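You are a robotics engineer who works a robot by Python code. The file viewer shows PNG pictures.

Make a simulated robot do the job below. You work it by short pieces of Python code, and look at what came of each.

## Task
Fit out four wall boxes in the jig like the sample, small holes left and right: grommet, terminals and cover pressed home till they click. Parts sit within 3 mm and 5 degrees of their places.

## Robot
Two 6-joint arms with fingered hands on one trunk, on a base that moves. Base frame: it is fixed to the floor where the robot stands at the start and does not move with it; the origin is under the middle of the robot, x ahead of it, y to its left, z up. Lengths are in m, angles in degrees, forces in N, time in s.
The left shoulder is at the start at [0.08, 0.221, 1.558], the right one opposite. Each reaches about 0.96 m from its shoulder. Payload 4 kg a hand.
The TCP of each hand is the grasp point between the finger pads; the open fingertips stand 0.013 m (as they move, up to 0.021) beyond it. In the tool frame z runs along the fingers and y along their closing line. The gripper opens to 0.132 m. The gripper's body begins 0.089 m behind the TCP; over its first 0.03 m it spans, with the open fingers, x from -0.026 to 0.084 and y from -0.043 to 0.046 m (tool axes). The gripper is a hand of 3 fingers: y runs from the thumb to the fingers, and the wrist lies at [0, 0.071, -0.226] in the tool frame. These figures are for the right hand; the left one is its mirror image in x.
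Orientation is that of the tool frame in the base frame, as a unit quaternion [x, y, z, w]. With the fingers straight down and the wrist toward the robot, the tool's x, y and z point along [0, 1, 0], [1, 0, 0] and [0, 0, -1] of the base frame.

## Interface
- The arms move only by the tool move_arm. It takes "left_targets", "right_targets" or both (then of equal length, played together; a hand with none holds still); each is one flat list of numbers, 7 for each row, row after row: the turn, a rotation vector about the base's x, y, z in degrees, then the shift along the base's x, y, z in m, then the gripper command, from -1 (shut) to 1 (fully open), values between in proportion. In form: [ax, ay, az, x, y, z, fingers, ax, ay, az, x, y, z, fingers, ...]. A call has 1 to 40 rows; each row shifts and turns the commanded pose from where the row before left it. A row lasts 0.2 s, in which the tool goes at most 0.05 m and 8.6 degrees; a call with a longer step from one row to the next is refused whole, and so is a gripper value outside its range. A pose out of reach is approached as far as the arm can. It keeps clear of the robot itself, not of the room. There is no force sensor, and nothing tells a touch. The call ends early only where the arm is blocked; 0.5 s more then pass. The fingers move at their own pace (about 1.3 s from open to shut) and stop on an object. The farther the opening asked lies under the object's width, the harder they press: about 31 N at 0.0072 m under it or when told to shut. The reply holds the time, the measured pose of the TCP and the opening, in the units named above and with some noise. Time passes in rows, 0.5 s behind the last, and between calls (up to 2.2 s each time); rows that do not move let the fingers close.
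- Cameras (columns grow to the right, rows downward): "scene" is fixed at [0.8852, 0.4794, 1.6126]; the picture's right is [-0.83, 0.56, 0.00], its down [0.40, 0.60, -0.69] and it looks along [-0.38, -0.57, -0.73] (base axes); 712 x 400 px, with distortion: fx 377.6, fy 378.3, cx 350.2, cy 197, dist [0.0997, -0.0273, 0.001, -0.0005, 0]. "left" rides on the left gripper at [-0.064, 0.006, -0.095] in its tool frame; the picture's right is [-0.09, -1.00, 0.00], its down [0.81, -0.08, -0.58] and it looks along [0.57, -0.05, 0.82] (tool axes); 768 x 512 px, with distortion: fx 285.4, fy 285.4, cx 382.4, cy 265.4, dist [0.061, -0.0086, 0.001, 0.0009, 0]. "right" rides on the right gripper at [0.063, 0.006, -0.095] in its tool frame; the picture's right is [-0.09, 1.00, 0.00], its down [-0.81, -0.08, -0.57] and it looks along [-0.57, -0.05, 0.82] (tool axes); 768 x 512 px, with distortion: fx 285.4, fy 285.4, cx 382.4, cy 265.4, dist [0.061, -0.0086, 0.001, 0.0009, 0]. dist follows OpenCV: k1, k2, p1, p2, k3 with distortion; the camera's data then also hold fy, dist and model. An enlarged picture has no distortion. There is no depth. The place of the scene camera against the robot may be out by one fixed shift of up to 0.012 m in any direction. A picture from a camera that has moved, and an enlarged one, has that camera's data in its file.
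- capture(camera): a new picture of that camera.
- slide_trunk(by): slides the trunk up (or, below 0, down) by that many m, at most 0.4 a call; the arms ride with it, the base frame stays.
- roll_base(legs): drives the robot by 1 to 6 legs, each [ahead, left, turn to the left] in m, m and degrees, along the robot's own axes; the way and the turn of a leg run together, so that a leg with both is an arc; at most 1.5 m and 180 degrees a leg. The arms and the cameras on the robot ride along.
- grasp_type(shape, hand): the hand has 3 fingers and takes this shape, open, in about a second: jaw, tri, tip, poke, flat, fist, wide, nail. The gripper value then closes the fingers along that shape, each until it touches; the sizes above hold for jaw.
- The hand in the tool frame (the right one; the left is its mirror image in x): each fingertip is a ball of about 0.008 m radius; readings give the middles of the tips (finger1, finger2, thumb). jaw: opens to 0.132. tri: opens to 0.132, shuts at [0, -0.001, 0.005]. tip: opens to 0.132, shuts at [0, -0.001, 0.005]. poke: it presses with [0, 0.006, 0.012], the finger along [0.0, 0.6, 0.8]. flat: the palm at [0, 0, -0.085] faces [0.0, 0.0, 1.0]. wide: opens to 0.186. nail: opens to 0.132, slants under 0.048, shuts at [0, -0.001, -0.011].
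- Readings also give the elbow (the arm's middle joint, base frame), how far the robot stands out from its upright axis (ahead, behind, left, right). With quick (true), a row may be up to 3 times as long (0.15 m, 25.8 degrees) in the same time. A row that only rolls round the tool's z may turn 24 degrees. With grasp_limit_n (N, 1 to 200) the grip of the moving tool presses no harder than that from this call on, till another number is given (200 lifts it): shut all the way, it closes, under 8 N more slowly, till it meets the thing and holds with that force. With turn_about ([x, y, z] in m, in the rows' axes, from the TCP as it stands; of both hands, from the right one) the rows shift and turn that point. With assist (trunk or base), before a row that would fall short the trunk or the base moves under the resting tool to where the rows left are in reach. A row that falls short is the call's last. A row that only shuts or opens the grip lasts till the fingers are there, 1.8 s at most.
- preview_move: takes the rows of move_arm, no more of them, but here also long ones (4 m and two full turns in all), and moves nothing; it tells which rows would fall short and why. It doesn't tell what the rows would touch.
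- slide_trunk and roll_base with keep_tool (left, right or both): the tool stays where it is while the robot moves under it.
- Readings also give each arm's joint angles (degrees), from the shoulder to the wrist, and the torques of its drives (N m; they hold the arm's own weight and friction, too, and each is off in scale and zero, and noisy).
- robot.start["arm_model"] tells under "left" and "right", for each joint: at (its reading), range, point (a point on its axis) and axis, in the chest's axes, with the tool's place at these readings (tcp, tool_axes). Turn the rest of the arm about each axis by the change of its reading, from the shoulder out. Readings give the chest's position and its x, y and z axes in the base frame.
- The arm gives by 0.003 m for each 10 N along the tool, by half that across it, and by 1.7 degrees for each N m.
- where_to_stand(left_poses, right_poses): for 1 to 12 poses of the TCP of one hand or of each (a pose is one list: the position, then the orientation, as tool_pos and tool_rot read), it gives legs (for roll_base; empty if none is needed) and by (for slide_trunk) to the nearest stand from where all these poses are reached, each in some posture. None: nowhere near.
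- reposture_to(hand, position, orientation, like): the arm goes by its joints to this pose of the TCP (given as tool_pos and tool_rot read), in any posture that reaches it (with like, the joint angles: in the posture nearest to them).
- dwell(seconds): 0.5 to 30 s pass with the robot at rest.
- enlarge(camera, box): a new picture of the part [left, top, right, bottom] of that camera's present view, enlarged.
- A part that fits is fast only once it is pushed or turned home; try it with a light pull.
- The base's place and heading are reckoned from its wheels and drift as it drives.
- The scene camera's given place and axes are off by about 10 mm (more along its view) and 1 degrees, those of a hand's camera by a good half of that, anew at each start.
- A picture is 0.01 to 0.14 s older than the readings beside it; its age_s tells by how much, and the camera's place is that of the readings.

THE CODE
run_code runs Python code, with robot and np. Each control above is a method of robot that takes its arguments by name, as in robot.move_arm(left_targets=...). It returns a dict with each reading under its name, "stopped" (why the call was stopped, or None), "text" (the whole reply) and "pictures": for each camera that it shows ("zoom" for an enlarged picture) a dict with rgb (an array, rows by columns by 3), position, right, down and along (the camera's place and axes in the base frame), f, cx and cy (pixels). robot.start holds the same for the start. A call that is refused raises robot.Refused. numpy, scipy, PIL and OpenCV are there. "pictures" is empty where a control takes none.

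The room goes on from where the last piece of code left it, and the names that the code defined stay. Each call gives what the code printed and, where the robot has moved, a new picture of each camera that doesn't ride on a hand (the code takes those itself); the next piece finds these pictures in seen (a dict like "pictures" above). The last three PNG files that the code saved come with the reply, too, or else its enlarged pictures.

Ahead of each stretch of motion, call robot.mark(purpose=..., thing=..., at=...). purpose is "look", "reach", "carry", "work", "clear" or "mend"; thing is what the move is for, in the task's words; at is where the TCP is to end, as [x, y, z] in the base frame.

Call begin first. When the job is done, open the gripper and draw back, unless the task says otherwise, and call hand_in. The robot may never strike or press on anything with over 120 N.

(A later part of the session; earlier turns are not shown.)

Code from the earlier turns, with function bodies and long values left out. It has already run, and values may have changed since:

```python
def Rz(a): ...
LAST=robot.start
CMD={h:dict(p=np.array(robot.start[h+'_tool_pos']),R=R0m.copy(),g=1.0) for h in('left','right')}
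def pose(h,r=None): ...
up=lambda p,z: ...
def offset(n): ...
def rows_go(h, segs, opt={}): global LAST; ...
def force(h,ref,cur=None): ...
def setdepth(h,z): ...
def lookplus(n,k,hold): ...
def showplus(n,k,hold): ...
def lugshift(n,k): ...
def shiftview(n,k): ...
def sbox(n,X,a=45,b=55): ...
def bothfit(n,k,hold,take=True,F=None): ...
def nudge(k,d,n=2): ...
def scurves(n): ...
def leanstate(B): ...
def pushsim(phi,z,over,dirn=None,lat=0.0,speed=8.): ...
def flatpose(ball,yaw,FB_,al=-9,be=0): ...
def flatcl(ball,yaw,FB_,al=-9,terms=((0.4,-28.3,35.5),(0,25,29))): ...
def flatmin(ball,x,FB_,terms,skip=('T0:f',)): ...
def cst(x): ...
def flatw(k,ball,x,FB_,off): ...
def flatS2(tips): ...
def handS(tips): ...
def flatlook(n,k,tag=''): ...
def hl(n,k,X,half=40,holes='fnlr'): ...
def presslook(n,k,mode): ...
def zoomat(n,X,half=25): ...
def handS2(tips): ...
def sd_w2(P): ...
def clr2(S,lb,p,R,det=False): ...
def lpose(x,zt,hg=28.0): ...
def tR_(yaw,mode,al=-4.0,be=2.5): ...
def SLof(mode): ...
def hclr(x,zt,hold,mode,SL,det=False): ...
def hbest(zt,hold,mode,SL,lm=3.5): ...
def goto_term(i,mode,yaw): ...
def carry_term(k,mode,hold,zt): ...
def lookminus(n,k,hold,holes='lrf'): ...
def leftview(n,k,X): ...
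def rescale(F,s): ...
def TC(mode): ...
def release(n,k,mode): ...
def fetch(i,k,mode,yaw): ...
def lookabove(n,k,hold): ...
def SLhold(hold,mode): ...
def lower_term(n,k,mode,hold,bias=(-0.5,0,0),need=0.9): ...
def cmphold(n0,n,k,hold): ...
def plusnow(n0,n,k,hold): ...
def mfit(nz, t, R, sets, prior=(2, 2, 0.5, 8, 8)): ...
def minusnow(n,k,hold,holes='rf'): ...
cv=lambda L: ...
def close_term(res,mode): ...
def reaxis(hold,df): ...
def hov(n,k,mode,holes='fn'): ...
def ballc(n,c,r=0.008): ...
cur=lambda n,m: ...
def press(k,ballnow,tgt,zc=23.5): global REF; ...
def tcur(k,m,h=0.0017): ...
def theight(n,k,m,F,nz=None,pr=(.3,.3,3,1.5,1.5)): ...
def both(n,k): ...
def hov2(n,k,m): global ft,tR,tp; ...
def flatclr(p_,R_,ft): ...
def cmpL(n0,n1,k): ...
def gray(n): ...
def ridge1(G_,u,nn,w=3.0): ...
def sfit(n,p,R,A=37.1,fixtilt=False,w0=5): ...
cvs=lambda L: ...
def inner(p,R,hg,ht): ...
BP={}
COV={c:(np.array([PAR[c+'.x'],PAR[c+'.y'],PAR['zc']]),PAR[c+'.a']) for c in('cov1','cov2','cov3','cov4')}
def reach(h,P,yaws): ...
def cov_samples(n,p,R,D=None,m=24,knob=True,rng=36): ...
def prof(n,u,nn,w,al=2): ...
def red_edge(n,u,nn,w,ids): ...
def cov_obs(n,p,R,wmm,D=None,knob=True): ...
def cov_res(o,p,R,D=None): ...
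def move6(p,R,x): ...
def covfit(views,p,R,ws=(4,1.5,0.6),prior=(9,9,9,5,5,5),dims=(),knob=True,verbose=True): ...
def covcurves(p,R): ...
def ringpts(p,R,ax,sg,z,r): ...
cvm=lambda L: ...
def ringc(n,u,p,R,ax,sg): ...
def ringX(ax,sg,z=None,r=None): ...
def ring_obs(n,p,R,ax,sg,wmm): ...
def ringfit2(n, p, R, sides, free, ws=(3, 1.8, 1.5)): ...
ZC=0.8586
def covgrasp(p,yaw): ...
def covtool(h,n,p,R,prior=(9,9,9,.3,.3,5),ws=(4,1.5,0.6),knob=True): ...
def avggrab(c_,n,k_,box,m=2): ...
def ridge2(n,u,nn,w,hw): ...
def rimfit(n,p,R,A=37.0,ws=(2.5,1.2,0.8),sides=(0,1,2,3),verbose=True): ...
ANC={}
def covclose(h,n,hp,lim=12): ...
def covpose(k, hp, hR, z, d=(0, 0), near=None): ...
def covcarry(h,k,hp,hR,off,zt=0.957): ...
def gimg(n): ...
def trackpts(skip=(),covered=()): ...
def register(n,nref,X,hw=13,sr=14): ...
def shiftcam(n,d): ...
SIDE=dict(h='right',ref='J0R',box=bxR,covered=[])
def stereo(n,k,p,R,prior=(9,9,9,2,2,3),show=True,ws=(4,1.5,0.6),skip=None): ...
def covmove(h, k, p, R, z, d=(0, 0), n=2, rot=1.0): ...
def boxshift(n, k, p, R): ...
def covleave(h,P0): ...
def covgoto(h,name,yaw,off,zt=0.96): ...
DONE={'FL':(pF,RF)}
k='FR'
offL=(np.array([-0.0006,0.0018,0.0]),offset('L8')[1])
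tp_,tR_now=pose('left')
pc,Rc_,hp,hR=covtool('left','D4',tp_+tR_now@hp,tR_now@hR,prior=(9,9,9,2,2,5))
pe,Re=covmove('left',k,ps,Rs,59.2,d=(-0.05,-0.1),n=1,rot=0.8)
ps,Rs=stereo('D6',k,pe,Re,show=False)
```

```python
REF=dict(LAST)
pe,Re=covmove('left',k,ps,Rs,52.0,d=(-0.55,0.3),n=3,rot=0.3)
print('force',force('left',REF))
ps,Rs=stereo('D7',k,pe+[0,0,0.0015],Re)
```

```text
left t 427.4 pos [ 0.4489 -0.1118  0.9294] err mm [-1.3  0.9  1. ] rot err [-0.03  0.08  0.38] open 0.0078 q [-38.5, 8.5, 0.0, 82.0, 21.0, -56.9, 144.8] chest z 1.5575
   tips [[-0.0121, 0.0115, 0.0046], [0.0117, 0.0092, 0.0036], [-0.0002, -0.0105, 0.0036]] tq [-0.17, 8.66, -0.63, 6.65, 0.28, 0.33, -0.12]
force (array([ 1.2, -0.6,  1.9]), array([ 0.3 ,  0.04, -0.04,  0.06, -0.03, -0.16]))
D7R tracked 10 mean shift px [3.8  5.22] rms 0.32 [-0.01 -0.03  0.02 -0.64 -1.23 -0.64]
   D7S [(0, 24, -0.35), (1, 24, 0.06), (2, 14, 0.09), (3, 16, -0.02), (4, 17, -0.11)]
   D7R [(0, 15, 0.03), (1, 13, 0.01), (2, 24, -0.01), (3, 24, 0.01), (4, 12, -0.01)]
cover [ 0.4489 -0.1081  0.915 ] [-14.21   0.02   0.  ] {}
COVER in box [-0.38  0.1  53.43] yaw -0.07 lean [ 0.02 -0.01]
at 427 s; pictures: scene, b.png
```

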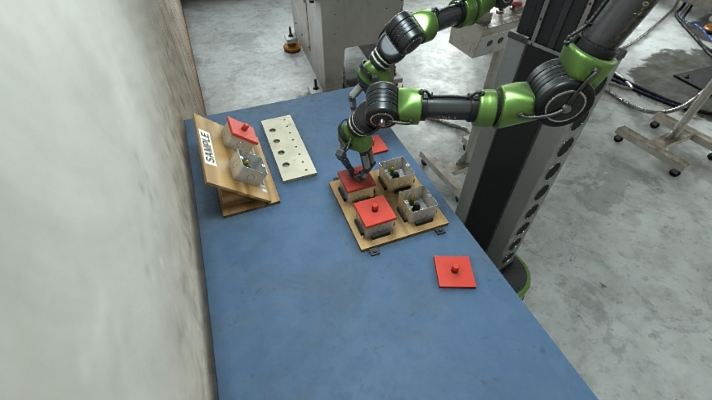

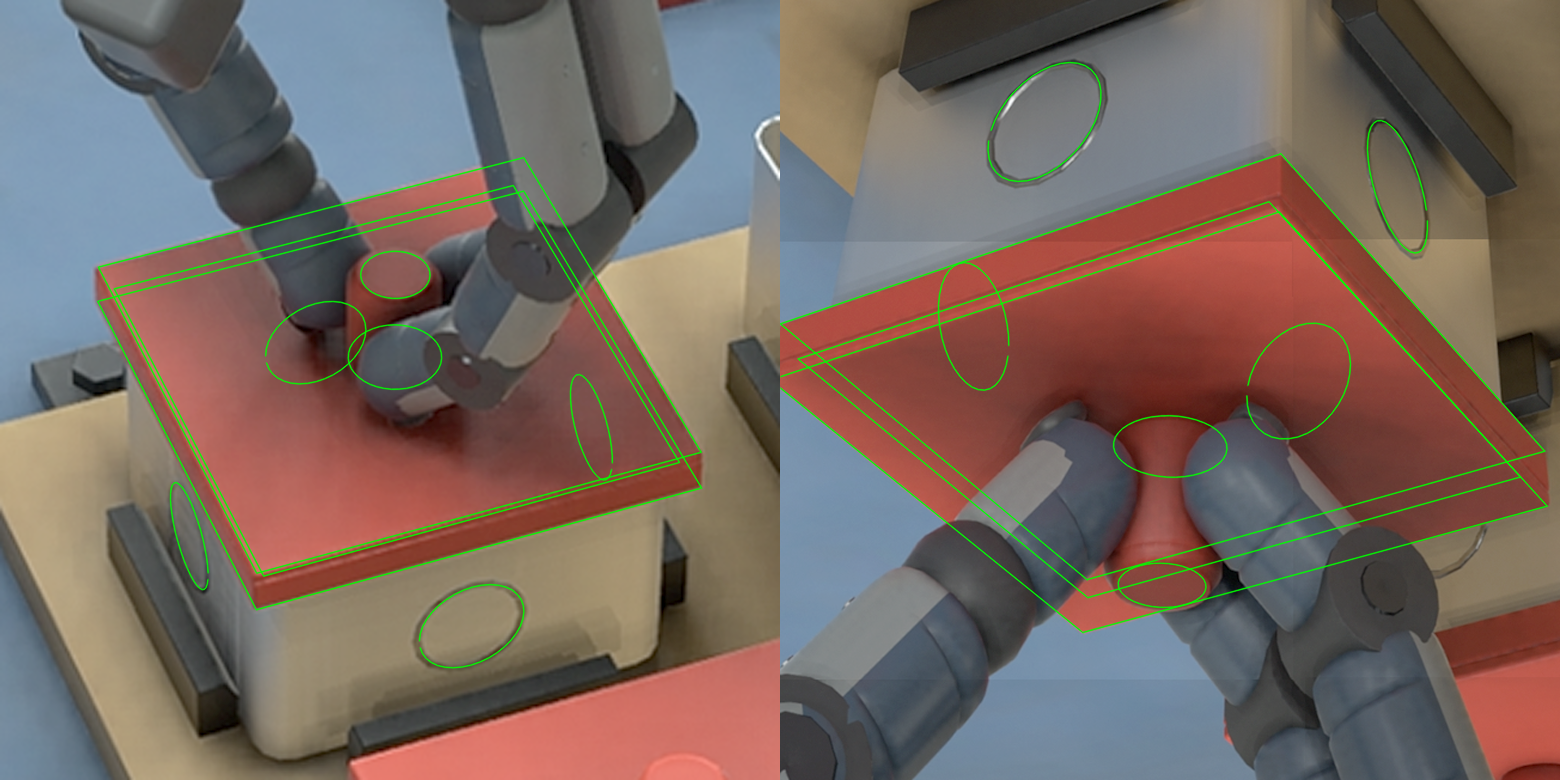

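```python
def covpress(h,n,k,ps,Rs,depth=0.0145,lift=0.004):
    P0=CMD[h]['p'].copy();robot.mark(purpose='work',thing='cover',at=(P0-[0,0,0.001]).tolist())
    rows_go(h,[(P0-[0,0,depth],None,None,4),(None,None,None,1)]);print('force',force(h,REF))
    ps,Rs=stereo(n+'a',k,ps,Rs);z=(ps-BP[k][0])[2]*1000
    if z>52.8: print('NOT HOME');return P0,ps,Rs,False
    rows_go(h,[(P0+[0,0,0.001],None,None,3),(P0+[0,0,lift],None,None,1)])
    p2,R2=stereo(n+'b',k,ps+[0,0,0.003],Rs);boxshift(n+'b',k,p2,R2);return P0,ps,Rs,True
P0,ps,Rs,okk=covpress('left','D8',k,ps,Rs)
```

```text
left t 428.7 pos [ 0.4492 -0.1131  0.9276] err mm [-1.  -0.4 13.7] rot err [-0.41 -0.35  0.37] open 0.0103 q [-38.6, 8.9, 0.0, 80.8, 21.1, -55.8, 144.5] chest z 1.5585
   tips [[-0.0119, 0.0128, 0.0038], [0.0113, 0.01, 0.0049], [-0.0001, -0.0093, 0.0018]] tq [0.06, 0.59, -0.79, -2.98, -0.4, -0.6, -0.18]
force (array([-0.3,  0.6, 24.3]), array([ 0.5 ,  1.99, -1.13,  0.06, -0.11, -0.16]))
D8aR tracked 8 mean shift px [-9.34  4.69] rms 0.25 [-0.04 -0.13 -0.04  1.74 -1.56 -1.47]
   D8aS [(0, 24, -0.36), (1, 24, 0.06), (2, 14, 0.09), (3, 15, -0.02), (4, 17, -0.11)]
   D8aR [(0, 15, 0.04), (1, 13, 0.02), (2, 24, -0.01), (3, 24, 0.01), (4, 11, 0.22)]
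cover [ 0.4492 -0.1082  0.9138] [-14.23   0.08  -0.06] {}
COVER in box [-0.05  0.1  52.23] yaw -0.1 lean [0.08 0.06]
left t 430.7 pos [ 0.4485 -0.1107  0.9324] err mm [-1.7  2.   0. ] rot err [-0.05  0.19  0.38] open 0.0085 q [-38.4, 8.3, 0.0, 82.8, 20.9, -57.6, 145.0] chest z 1.557
   tips [[-0.0118, 0.0131, 0.0045], [0.0118, 0.0094, 0.0034], [0.0001, -0.0099, 0.0031]] tq [0.12, 11.29, -0.58, 8.34, 0.31, 0.65, -0.03]
D8bR tracked 10 mean shift px [4.   4.04] rms 0.21 [ 0.01 -0.03  0.03 -0.75 -1.03 -0.82]
   D8bS [(0, 24, -0.22), (1, 24, -0.0), (2, 14, -0.05), (3, 15, -0.02), (4, 16, -0.17)]
   D8bR [(0, 14, -0.02), (1, 11, -0.01), (2, 24, -0.02), (3, 24, -0.02), (4, 12, 0.23)]
cover [ 0.4485 -0.1057  0.918 ] [-14.17  -0.15  -1.02] {}
COVER in box [-1.38  2.4  56.43] yaw -0.03 lean [-0.15  1.02]
ring fit [0.15] n 71 med 0.41
ring fit [0.58] n 72 med 1.0
box height by rings [4.18 4.62]
at 431 s; pictures: scene, b.png
```

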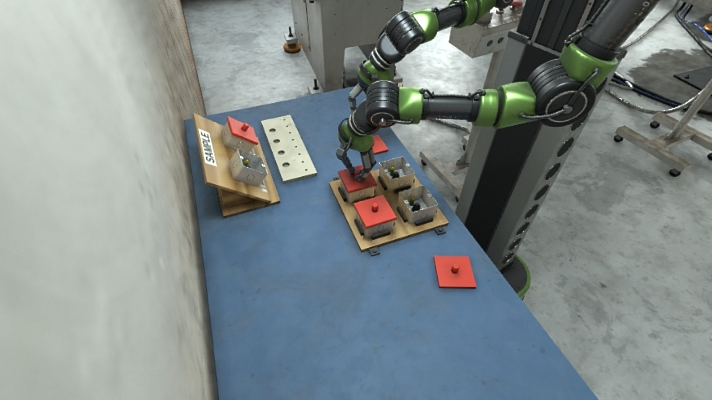

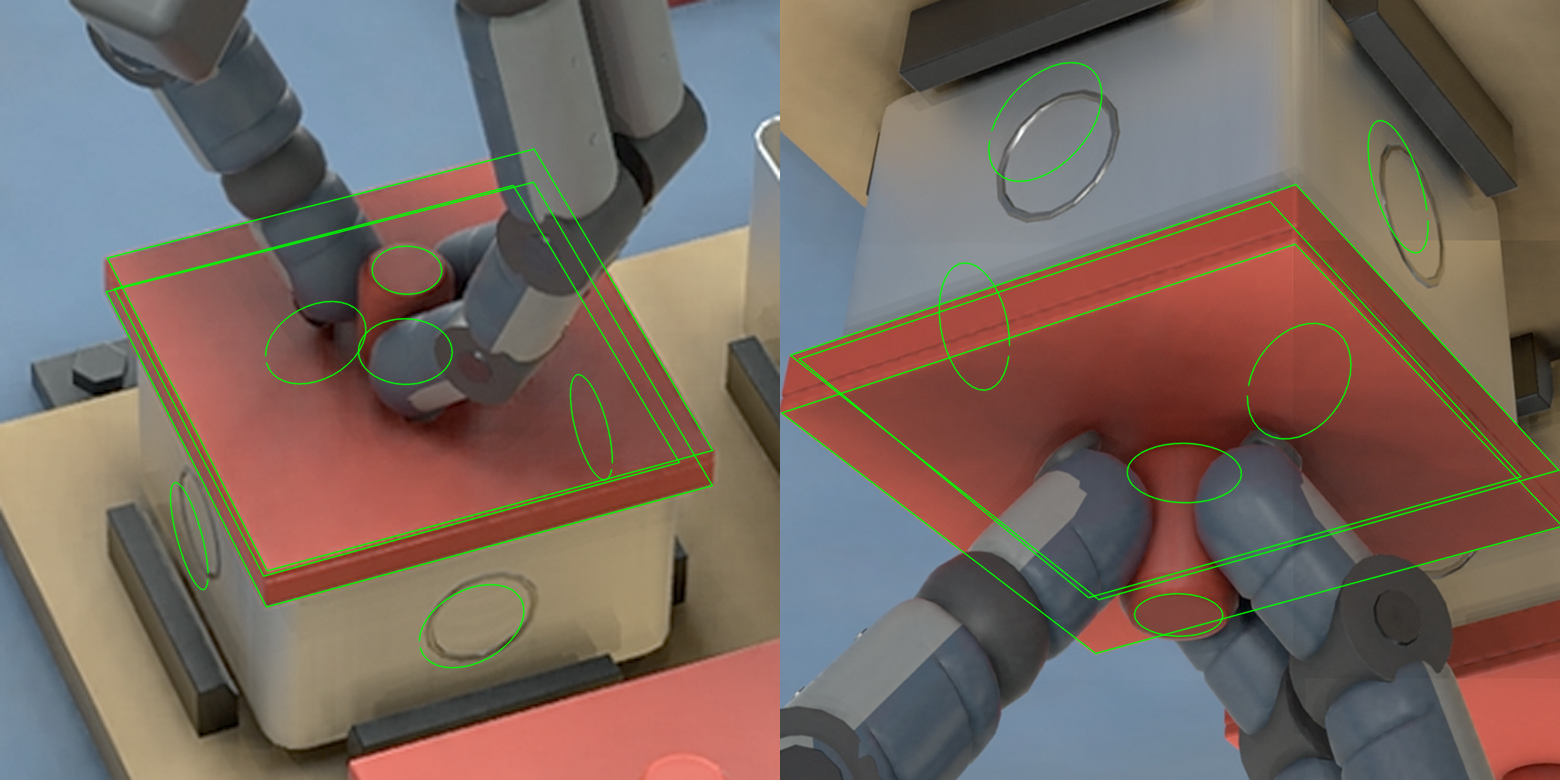

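```python
covleave('left',P0+BP[k][1]@np.array([0.0006,-0.0006,0]))
covgoto('left','cov3',100,(np.array([-0.0018,0.0018,0.0008]),offL[1]),zt=0.965)
pc,Rc_,hp,hR=covtool('left','E2',up(COV['cov3'][0],ZC),Rz(COV['cov3'][1]))
pF,RF=stereo('E2','FR',ps,Rs);DONE['FR']=(pF,RF)
```

```text
left t 432.3 pos [ 0.4485 -0.1106  0.9288] err mm [-2.1  2.8  0.7] rot err [-0.03  0.08  0.38] open 0.0341 q [-38.4, 8.6, 0.0, 81.9, 21.0, -57.0, 144.7] chest z 1.557
   tips [[-0.0121, 0.0259, 0.006], [0.0123, 0.0253, 0.0059], [-0.0001, -0.0258, 0.0036]] tq [-0.06, 10.3, -0.6, 7.74, 0.33, 0.58, -0.11]
14 every row is in reach
left fingertips at the last pose, as n
left t 436.1 pos [0.407  0.224  0.8875] err mm [-4.4  2.7  1.4] rot err [-0.11 -0.05  0.35] open 0.0353 q [12.9, -8.0, 0.0, 92.9, 39.9, -87.8, 84.6] chest z 1.5572
   E2 [(1, 20, 0.0), (2, 9, -0.0), (3, 17, 0.0), (4, 12, -0.04)]
cover [0.4092 0.2259 0.8578] [-35.23   0.16  -0.06] {}
cover in tool [-2.28  1.53 28.4 ] axis [-0.1   0.02] yaw -134.61
E2R tracked 11 mean shift px [0.57 3.54] rms 0.17 [ 0.02 -0.05  0.01  0.04 -0.7  -0.58]
   E2S [(0, 24, -0.43), (1, 24, -0.03), (2, 24, 0.05), (3, 24, -0.17), (4, 18, -0.33)]
   E2R [(0, 24, 0.0), (1, 24, -0.02), (2, 24, -0.03), (3, 24, 0.0), (4, 11, -0.25)]
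cover [ 0.4494 -0.1068  0.9139] [-14.     0.05  -0.03] {}
COVER in box [-0.24  1.56 52.33] yaw 0.14 lean [0.05 0.02]
at 436 s; pictures: scene, a.png, b.png
```

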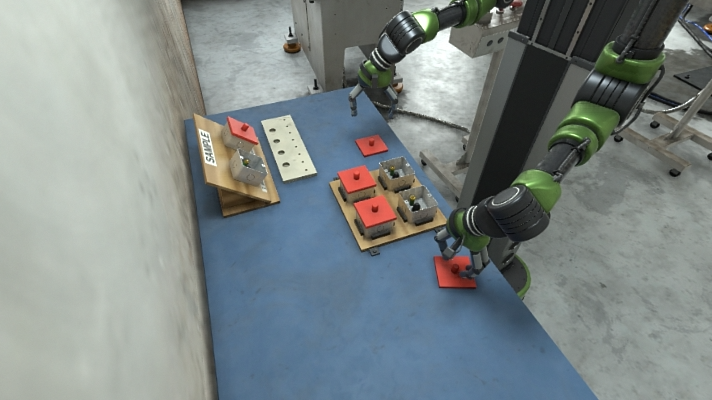

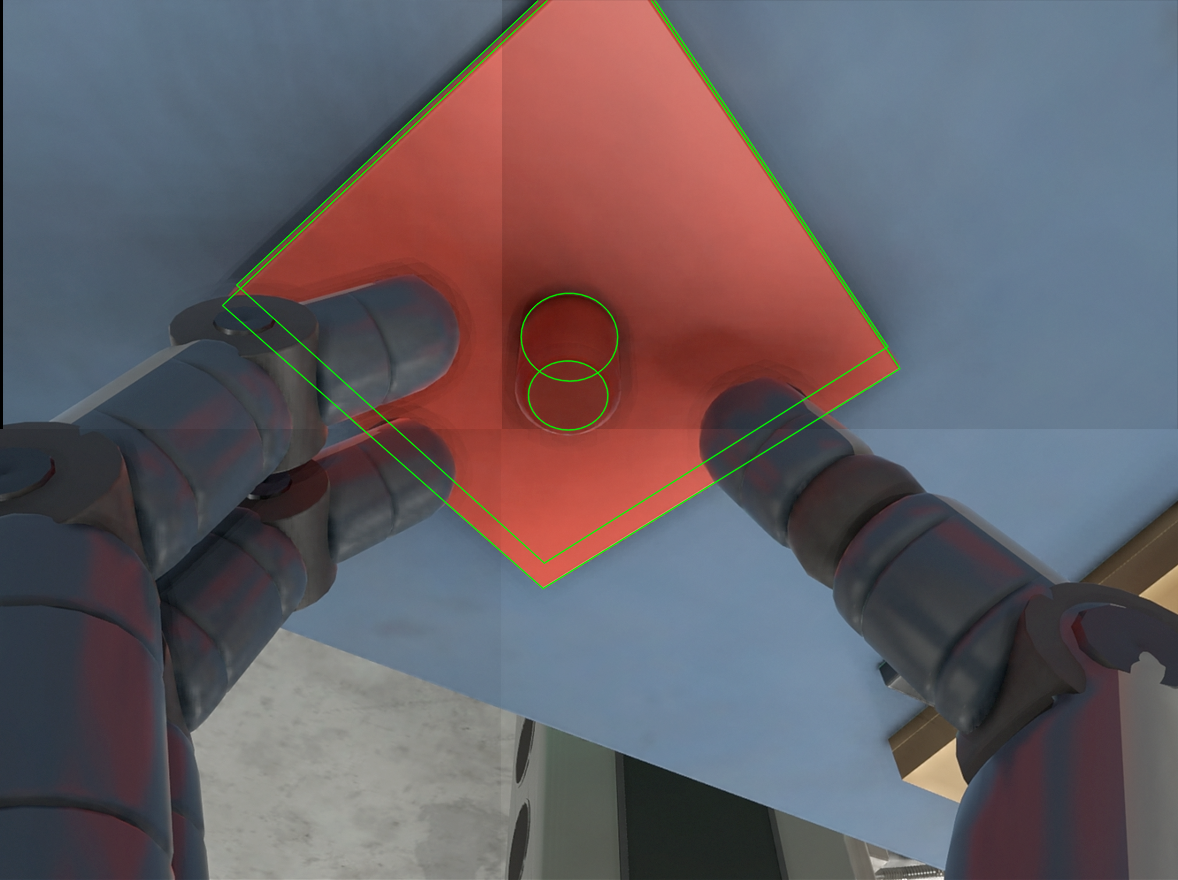

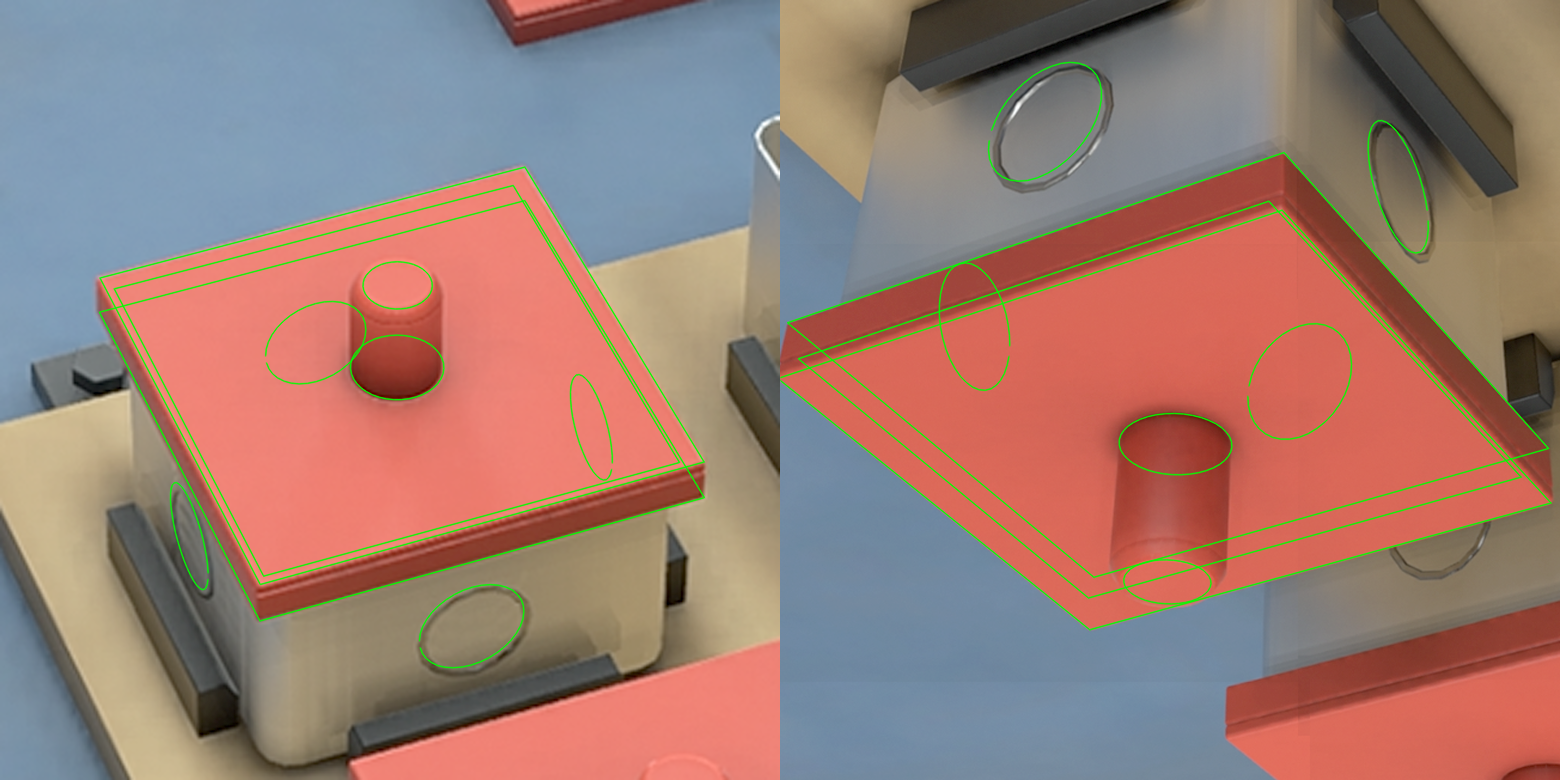

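```python
shiftcam('E2R',ANC['FR']);SIDE.update(ref='E2R',covered=['FL','FR'],refcov=['FL','FR'])
KT=np.array([-0.0007,0.0022,0.0145])
covclose('left','E2',hp)
pc,Rc_,hp,hR=covtool('left','E3',pc,Rc_,prior=(9,9,9,2,2,5))
```

```text
left t 438.5 pos [0.4098 0.2219 0.8723] err mm [-3.3  1.   0.1] rot err [ 0.   -0.04  0.35] open 0.0087 q [12.5, -7.2, 0.0, 89.8, 40.0, -85.8, 83.4] chest z 1.5572
   tips [[-0.0125, 0.01, 0.0044], [0.012, 0.0121, 0.0044], [0.0005, -0.0119, 0.0024]] tq [0.05, 5.72, -0.62, 6.62, 0.75, 0.03, -0.14]
   E3 [(0, 23, 0.01), (1, 21, -0.0), (2, 10, 0.02), (3, 18, -0.01), (4, 12, -0.1)]
cover [0.4094 0.2246 0.8578] [-36.31  -0.46  -0.57] {}
cover in tool [ 0.55  2.69 14.15] axis [-0.07  0.75] yaw -133.54
at 439 s; pictures: scene, a.png
```

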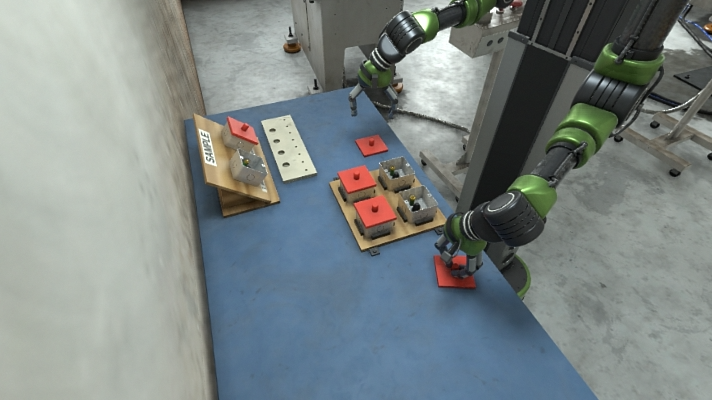

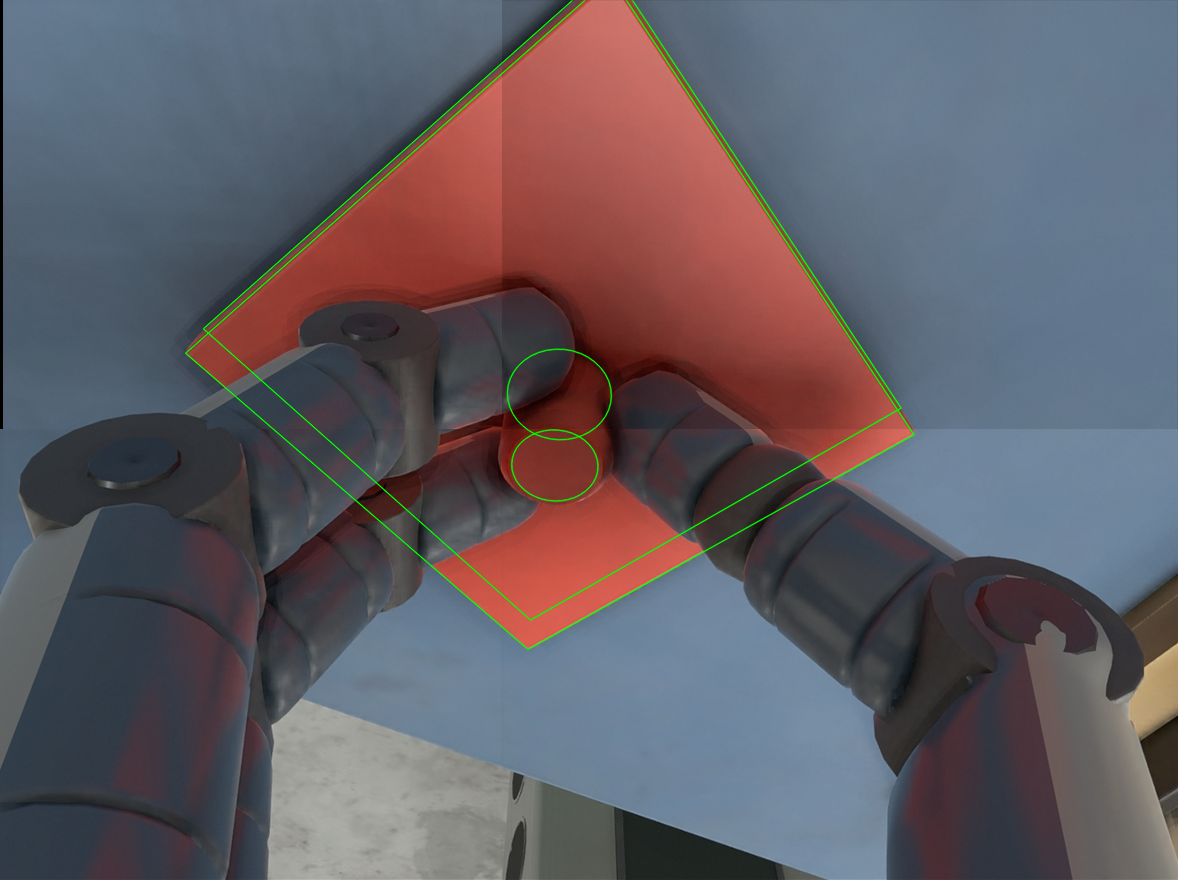

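```python
k='NL';offL=(np.array([-0.0016,0.0016,0.0003]),offset('L12')[1])
j=covcarry('left',k,hp,hR,offL,zt=0.96)
tp_,tR_now=pose('left');pc,Rc_,hp,hR=covtool('left','E4',tp_+tR_now@hp,tR_now@hR,prior=(9,9,9,2,2,5))
ps,Rs=stereo('E4',k,pc,Rc_);print('hand camera says',(BP[k][1].T@(pc-BP[k][0])*1000).round(2))
```

```text
11 every row is in reach
left fingertips at the last pose, as now bent (base frame): [[0.37, 0.054, 0.939], [0.348, 0.042, 0.939], [0.371, 0.029, 0.941]]
left t 441.2 pos [0.3636 0.0384 0.9447] err mm [-3.4  0.9  1.2] rot err [0.08 0.37 0.07] open 0.0083 q [-26.6, -15.7, 0.0, 109.5, 22.1, -60.8, 144.0] chest z 1.5572
   E4 [(0, 23, 0.0), (1, 22, 0.01), (2, 9, -0.02), (3, 16, 0.04), (4, 14, -0.05)]
cover [0.3627 0.0404 0.9296] [-14.95   0.31   0.16] {}
cover in tool [ 0.41  2.78 14.19] axis [0.23 0.54] yaw -132.68
E4R tracked 12 mean shift px [0.16 0.67] rms 0.17 [-0.01 -0.02 -0.01  0.05 -0.2  -0.13]
   E4S [(0, 24, -0.07), (1, 23, -0.06), (2, 15, -0.16), (3, 17, -0.24), (4, 12, -0.0)]
   E4R [(0, 24, -0.01), (3, 24, -0.01), (4, 9, 0.09)]
cover [0.3634 0.0405 0.9295] [-14.8    0.26   0.03] {}
COVER in box [ 0.1  -0.68 67.79] yaw -0.93 lean [ 0.26 -0.04]
hand camera says [-0.58 -0.95 67.92]
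at 441 s; pictures: scene, a.png, b.png
```

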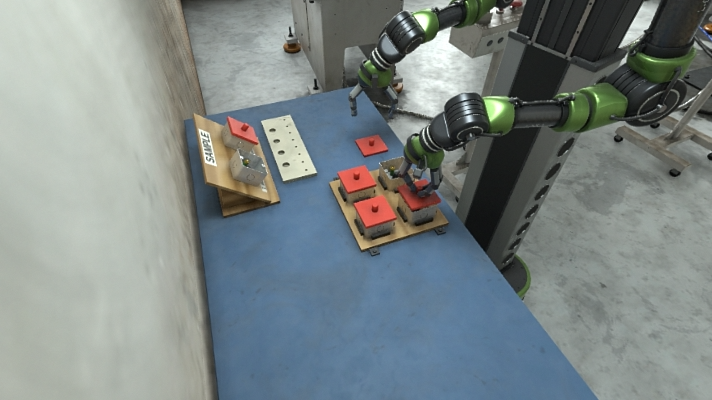

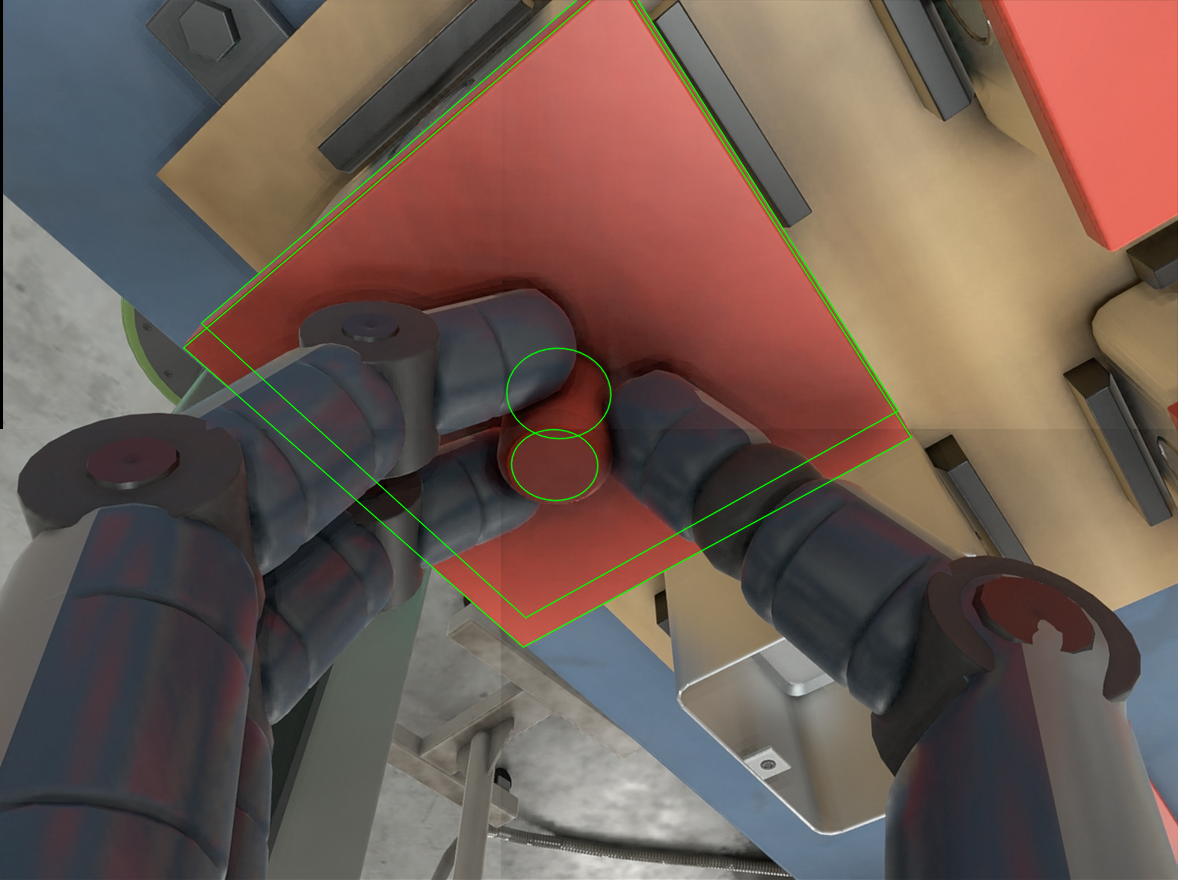

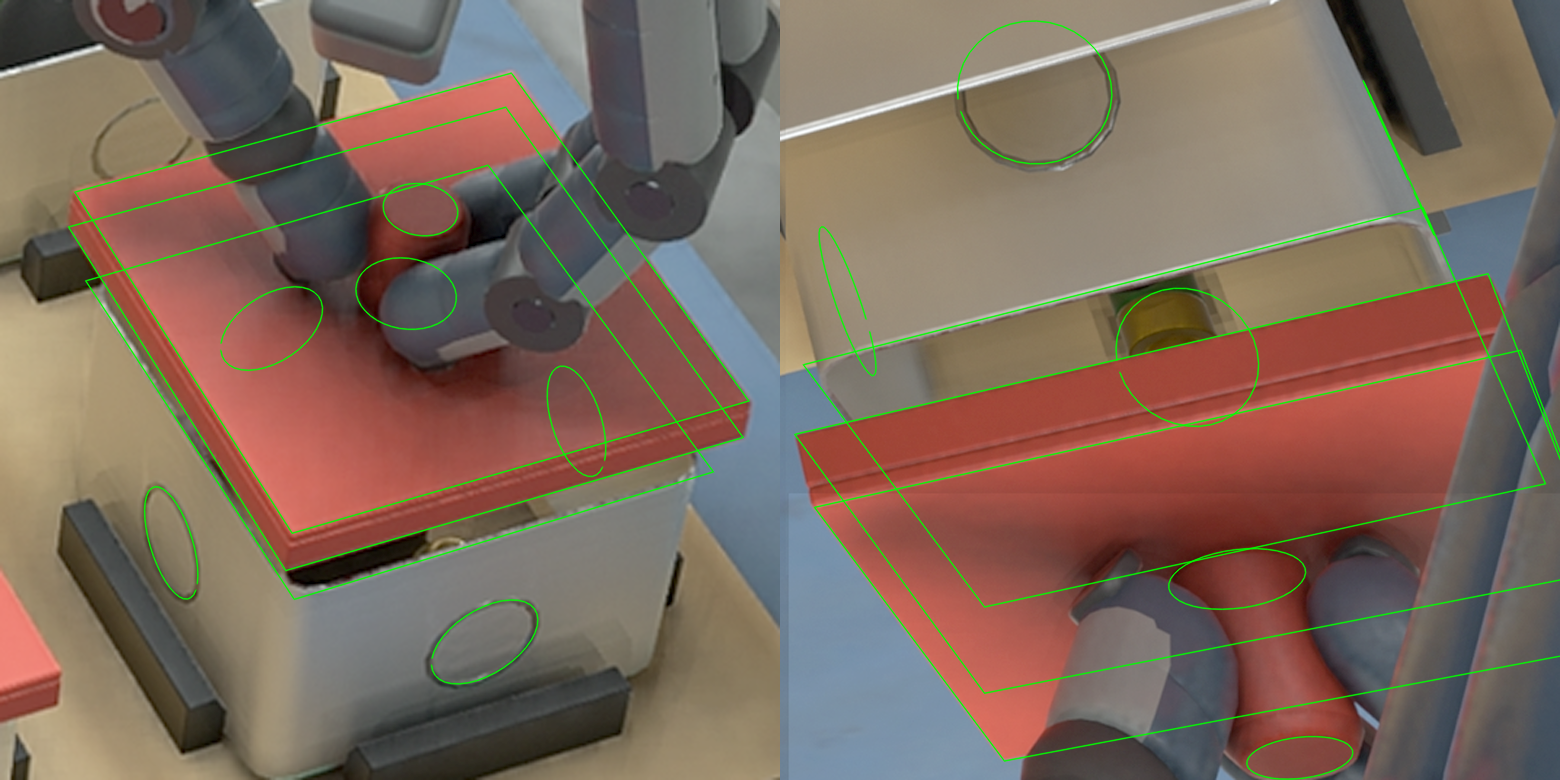

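```python
robot.mark(purpose='carry',thing='cover',at=(CMD['left']['p']-[0,0,0.014]).tolist())
pe,Re=covmove('left',k,ps,Rs,59.8,d=(0.0,-0.25),rot=0.85)
ps,Rs=stereo('E5',k,pe,Re)
```

```text
left t 442.0 pos [0.3645 0.0383 0.9349] err mm [-2.5  0.3 -0.6] rot err [ 0.11 -0.04  0.11] open 0.0083 q [-27.1, -15.9, 0.0, 108.3, 21.3, -58.8, 144.6] chest z 1.5572
   tips [[-0.0122, 0.0102, 0.0044], [0.012, 0.0121, 0.0044], [-0.0002, -0.0107, 0.0022]] tq [-0.21, 4.08, -0.87, 8.02, 0.24, 0.6, -0.12]
E5R tracked 12 mean shift px [-0.17  0.57] rms 0.2 [-0.02 -0.02 -0.    0.09 -0.23 -0.11]
   E5S [(0, 24, -0.09), (1, 24, -0.04), (2, 15, -0.1), (3, 17, -0.11), (4, 12, -0.16)]
   E5R [(0, 24, -0.0), (2, 4, -0.05), (3, 24, -0.02), (4, 10, 0.11)]
cover [0.3635 0.0403 0.9217] [-14.08  -0.17   0.21] {}
COVER in box [ 0.26 -0.91 60.02] yaw -0.21 lean [-0.17 -0.21]
at 442 s; pictures: scene, b.png
```

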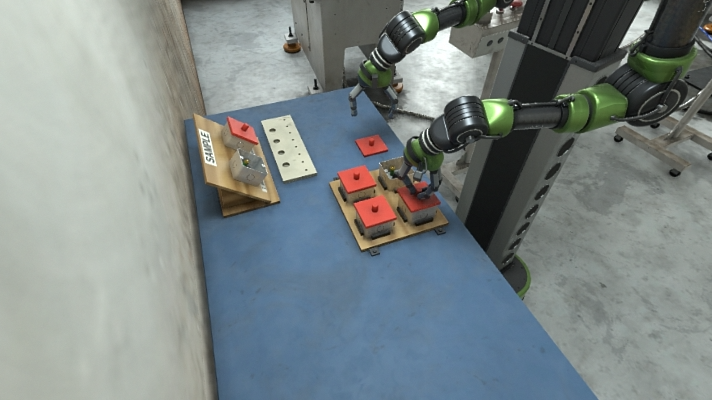

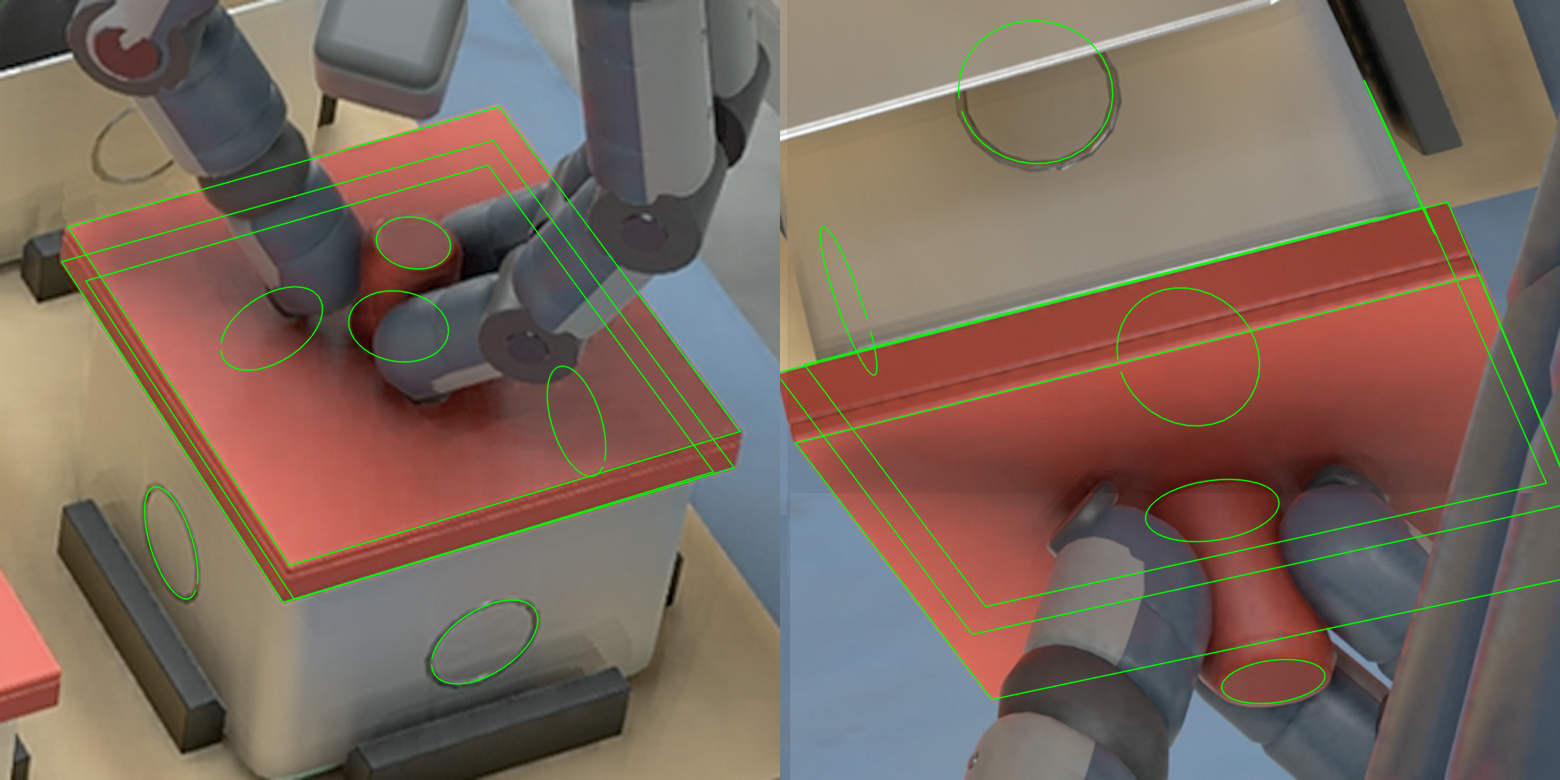

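```python
def covset(h,k,p,R,d):
    global REF
    REF=dict(LAST);b,Rb=BP[k];e=Rb.T@(p-b)*1000;c=CMD[h];dl=Rb@np.array([d[0]-e[0],d[1]-e[1],0])/1000
    rows_go(h,[(c['p']+dl+[0,0,(59.3-e[2])/1000],None,None,1),(c['p']+dl+[0,0,(57.8-e[2])/1000],None,None,1),(c['p']+dl+[0,0,(51.8-e[2])/1000],None,None,2)]);print('force',force(h,REF));return p+dl+[0,0,(53.4-e[2])/1000],R
pe,Re=covset('left',k,ps,Rs,(0.1,-0.2))
ps,Rs=stereo('E6',k,pe,Re)
```

```text
left t 443.4 pos [0.3656 0.0396 0.9298] err mm [-1.4  0.9  2.5] rot err [ 0.11 -0.04  0.11] open 0.0082 q [-26.8, -15.8, 0.0, 107.2, 21.7, -57.8, 143.9] chest z 1.558
   tips [[-0.0121, 0.0101, 0.0048], [0.012, 0.0121, 0.0044], [-0.0002, -0.0107, 0.0022]] tq [0.02, 3.89, -0.71, 6.38, 0.26, 0.63, -0.13]
force (array([-1. ,  1.3,  4.6]), array([ 0.43,  0.45, -0.14,  0.01, -0.02, -0.  ]))
E6R tracked 10 mean shift px [-1.32  0.63] rms 0.11 [-0.01 -0.04 -0.02  0.3  -0.28 -0.31]
   E6S [(0, 24, -0.19), (1, 24, -0.01), (2, 15, -0.02), (3, 11, -0.1), (4, 13, 0.01)]
   E6R [(0, 24, -0.0), (2, 8, -0.09), (3, 24, -0.01), (4, 11, 0.09)]
cover [0.3637 0.0418 0.9151] [-14.12   0.11  -0.05] {}
COVER in box [ 0.13  0.57 53.46] yaw -0.25 lean [0.11 0.05]
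at 443 s; pictures: scene, b.png
```

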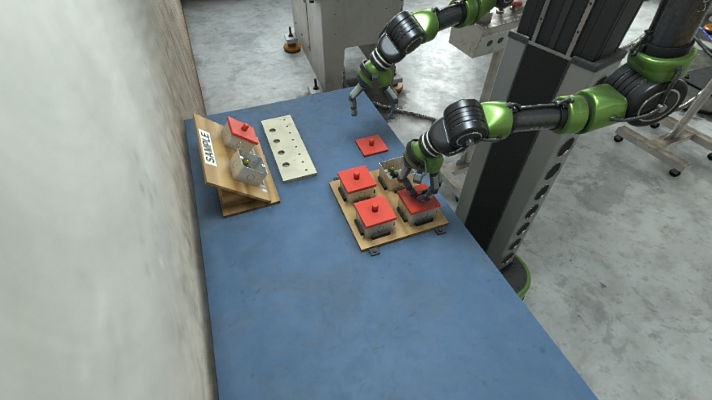

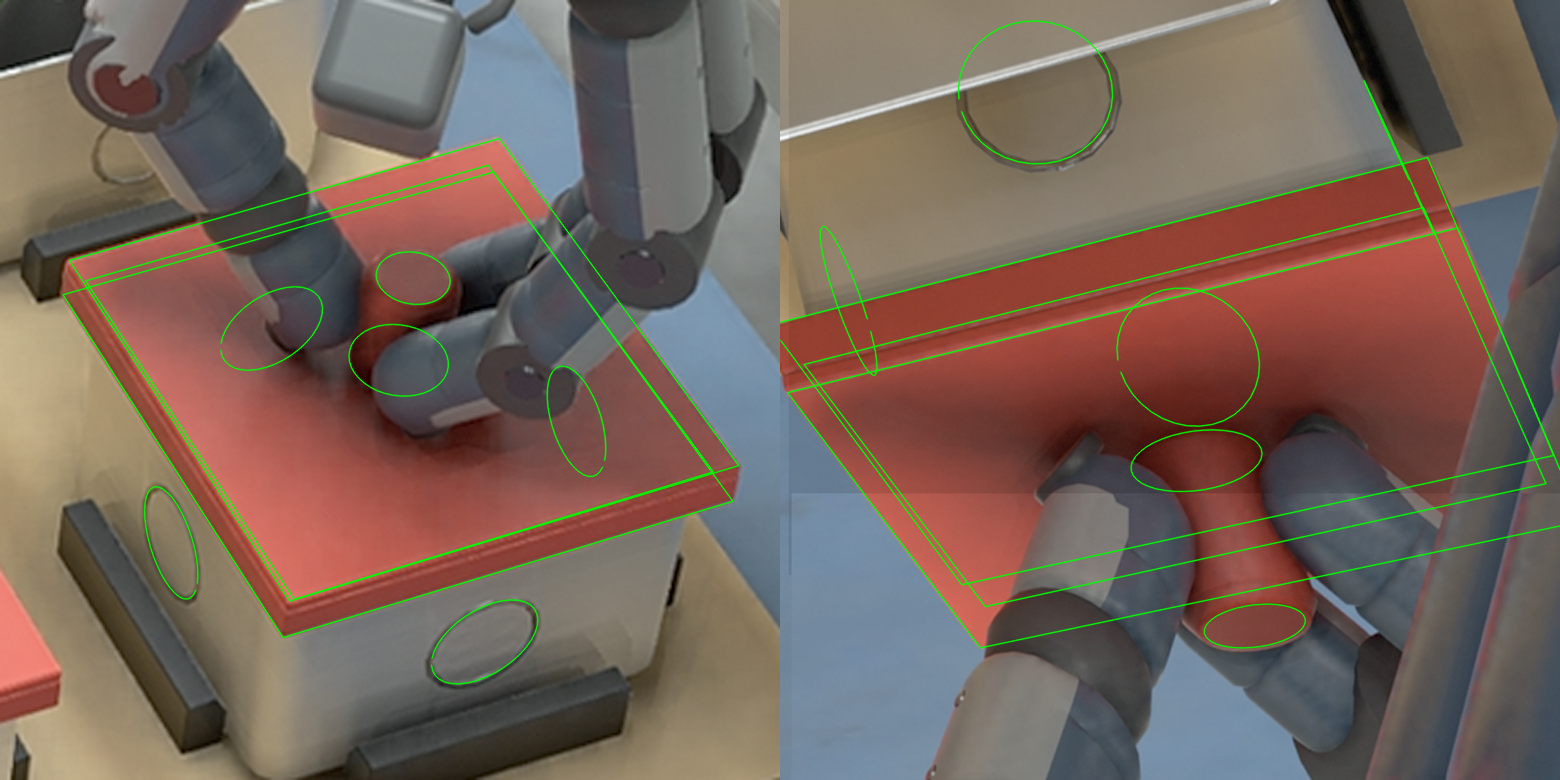

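```python
P0,ps,Rs,okk=covpress('left','E7',k,ps,Rs,depth=0.014,lift=0.0037)
```

```text
left t 444.6 pos [0.366  0.0382 0.9279] err mm [-1.  -0.5 14.6] rot err [-0.16 -0.36  0.11] open 0.0103 q [-26.7, -15.6, 0.0, 106.4, 22.1, -57.0, 143.4] chest z 1.5579
   tips [[-0.012, 0.0097, 0.0039], [0.0118, 0.0115, 0.0039], [-0.0003, -0.0102, 0.0017]] tq [0.29, -1.65, -0.68, -4.27, -0.8, -0.27, -0.35]
force (array([-4.3,  2.3, 32. ]), array([ 0.39,  2.12, -0.62,  0.01, -0.12, -0.04]))
E7aR tracked 9 mean shift px [-10.45   0.77] rms 0.27 [-0.1  -0.05 -0.05  1.85 -1.32 -1.25]
   E7aS [(0, 24, -0.22), (1, 24, -0.0), (2, 15, -0.0), (3, 12, -0.07), (4, 14, -0.21)]
   E7aR [(0, 24, -0.0), (1, 1, 0.01), (2, 11, -0.06), (3, 24, -0.01), (4, 11, 0.18)]
cover [0.3636 0.0414 0.914 ] [-14.13   0.13  -0.01] {}
COVER in box [ 0.06  0.23 52.35] yaw -0.27 lean [0.13 0.01]
left t 446.0 pos [0.3641 0.0403 0.931 ] err mm [-2.9  1.6  0. ] rot err [0.29 0.14 0.22] open 0.0087 q [-26.7, -16.0, 0.0, 107.6, 21.7, -58.1, 143.9] chest z 1.5581
   tips [[-0.012, 0.0089, 0.0052], [0.0117, 0.0122, 0.0045], [0.0005, -0.0112, 0.003]] tq [0.28, 4.95, -0.78, 8.22, 0.44, 0.68, -0.13]
E7bR tracked 11 mean shift px [-0.19 -1.07] rms 0.15 [-0.02  0.02 -0.   -0.16 -0.13 -0.38]
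   E7bS [(0, 24, -0.18), (1, 24, 0.01), (2, 15, 0.03), (3, 18, -0.03), (4, 13, -0.11)]
   E7bR [(0, 24, 0.0), (2, 6, -0.08), (3, 24, -0.0), (4, 12, 0.13)]
cover [0.3631 0.0427 0.9165] [-14.8   -0.57  -1.08] {}
COVER in box [-0.65  1.37 54.81] yaw -0.93 lean [-0.55  1.09]
ring fit [0.45] n 72 med 0.91
ring fit [0.81] n 53 med 0.93
box height by rings [2.86 3.22]
at 446 s; pictures: scene, b.png
```

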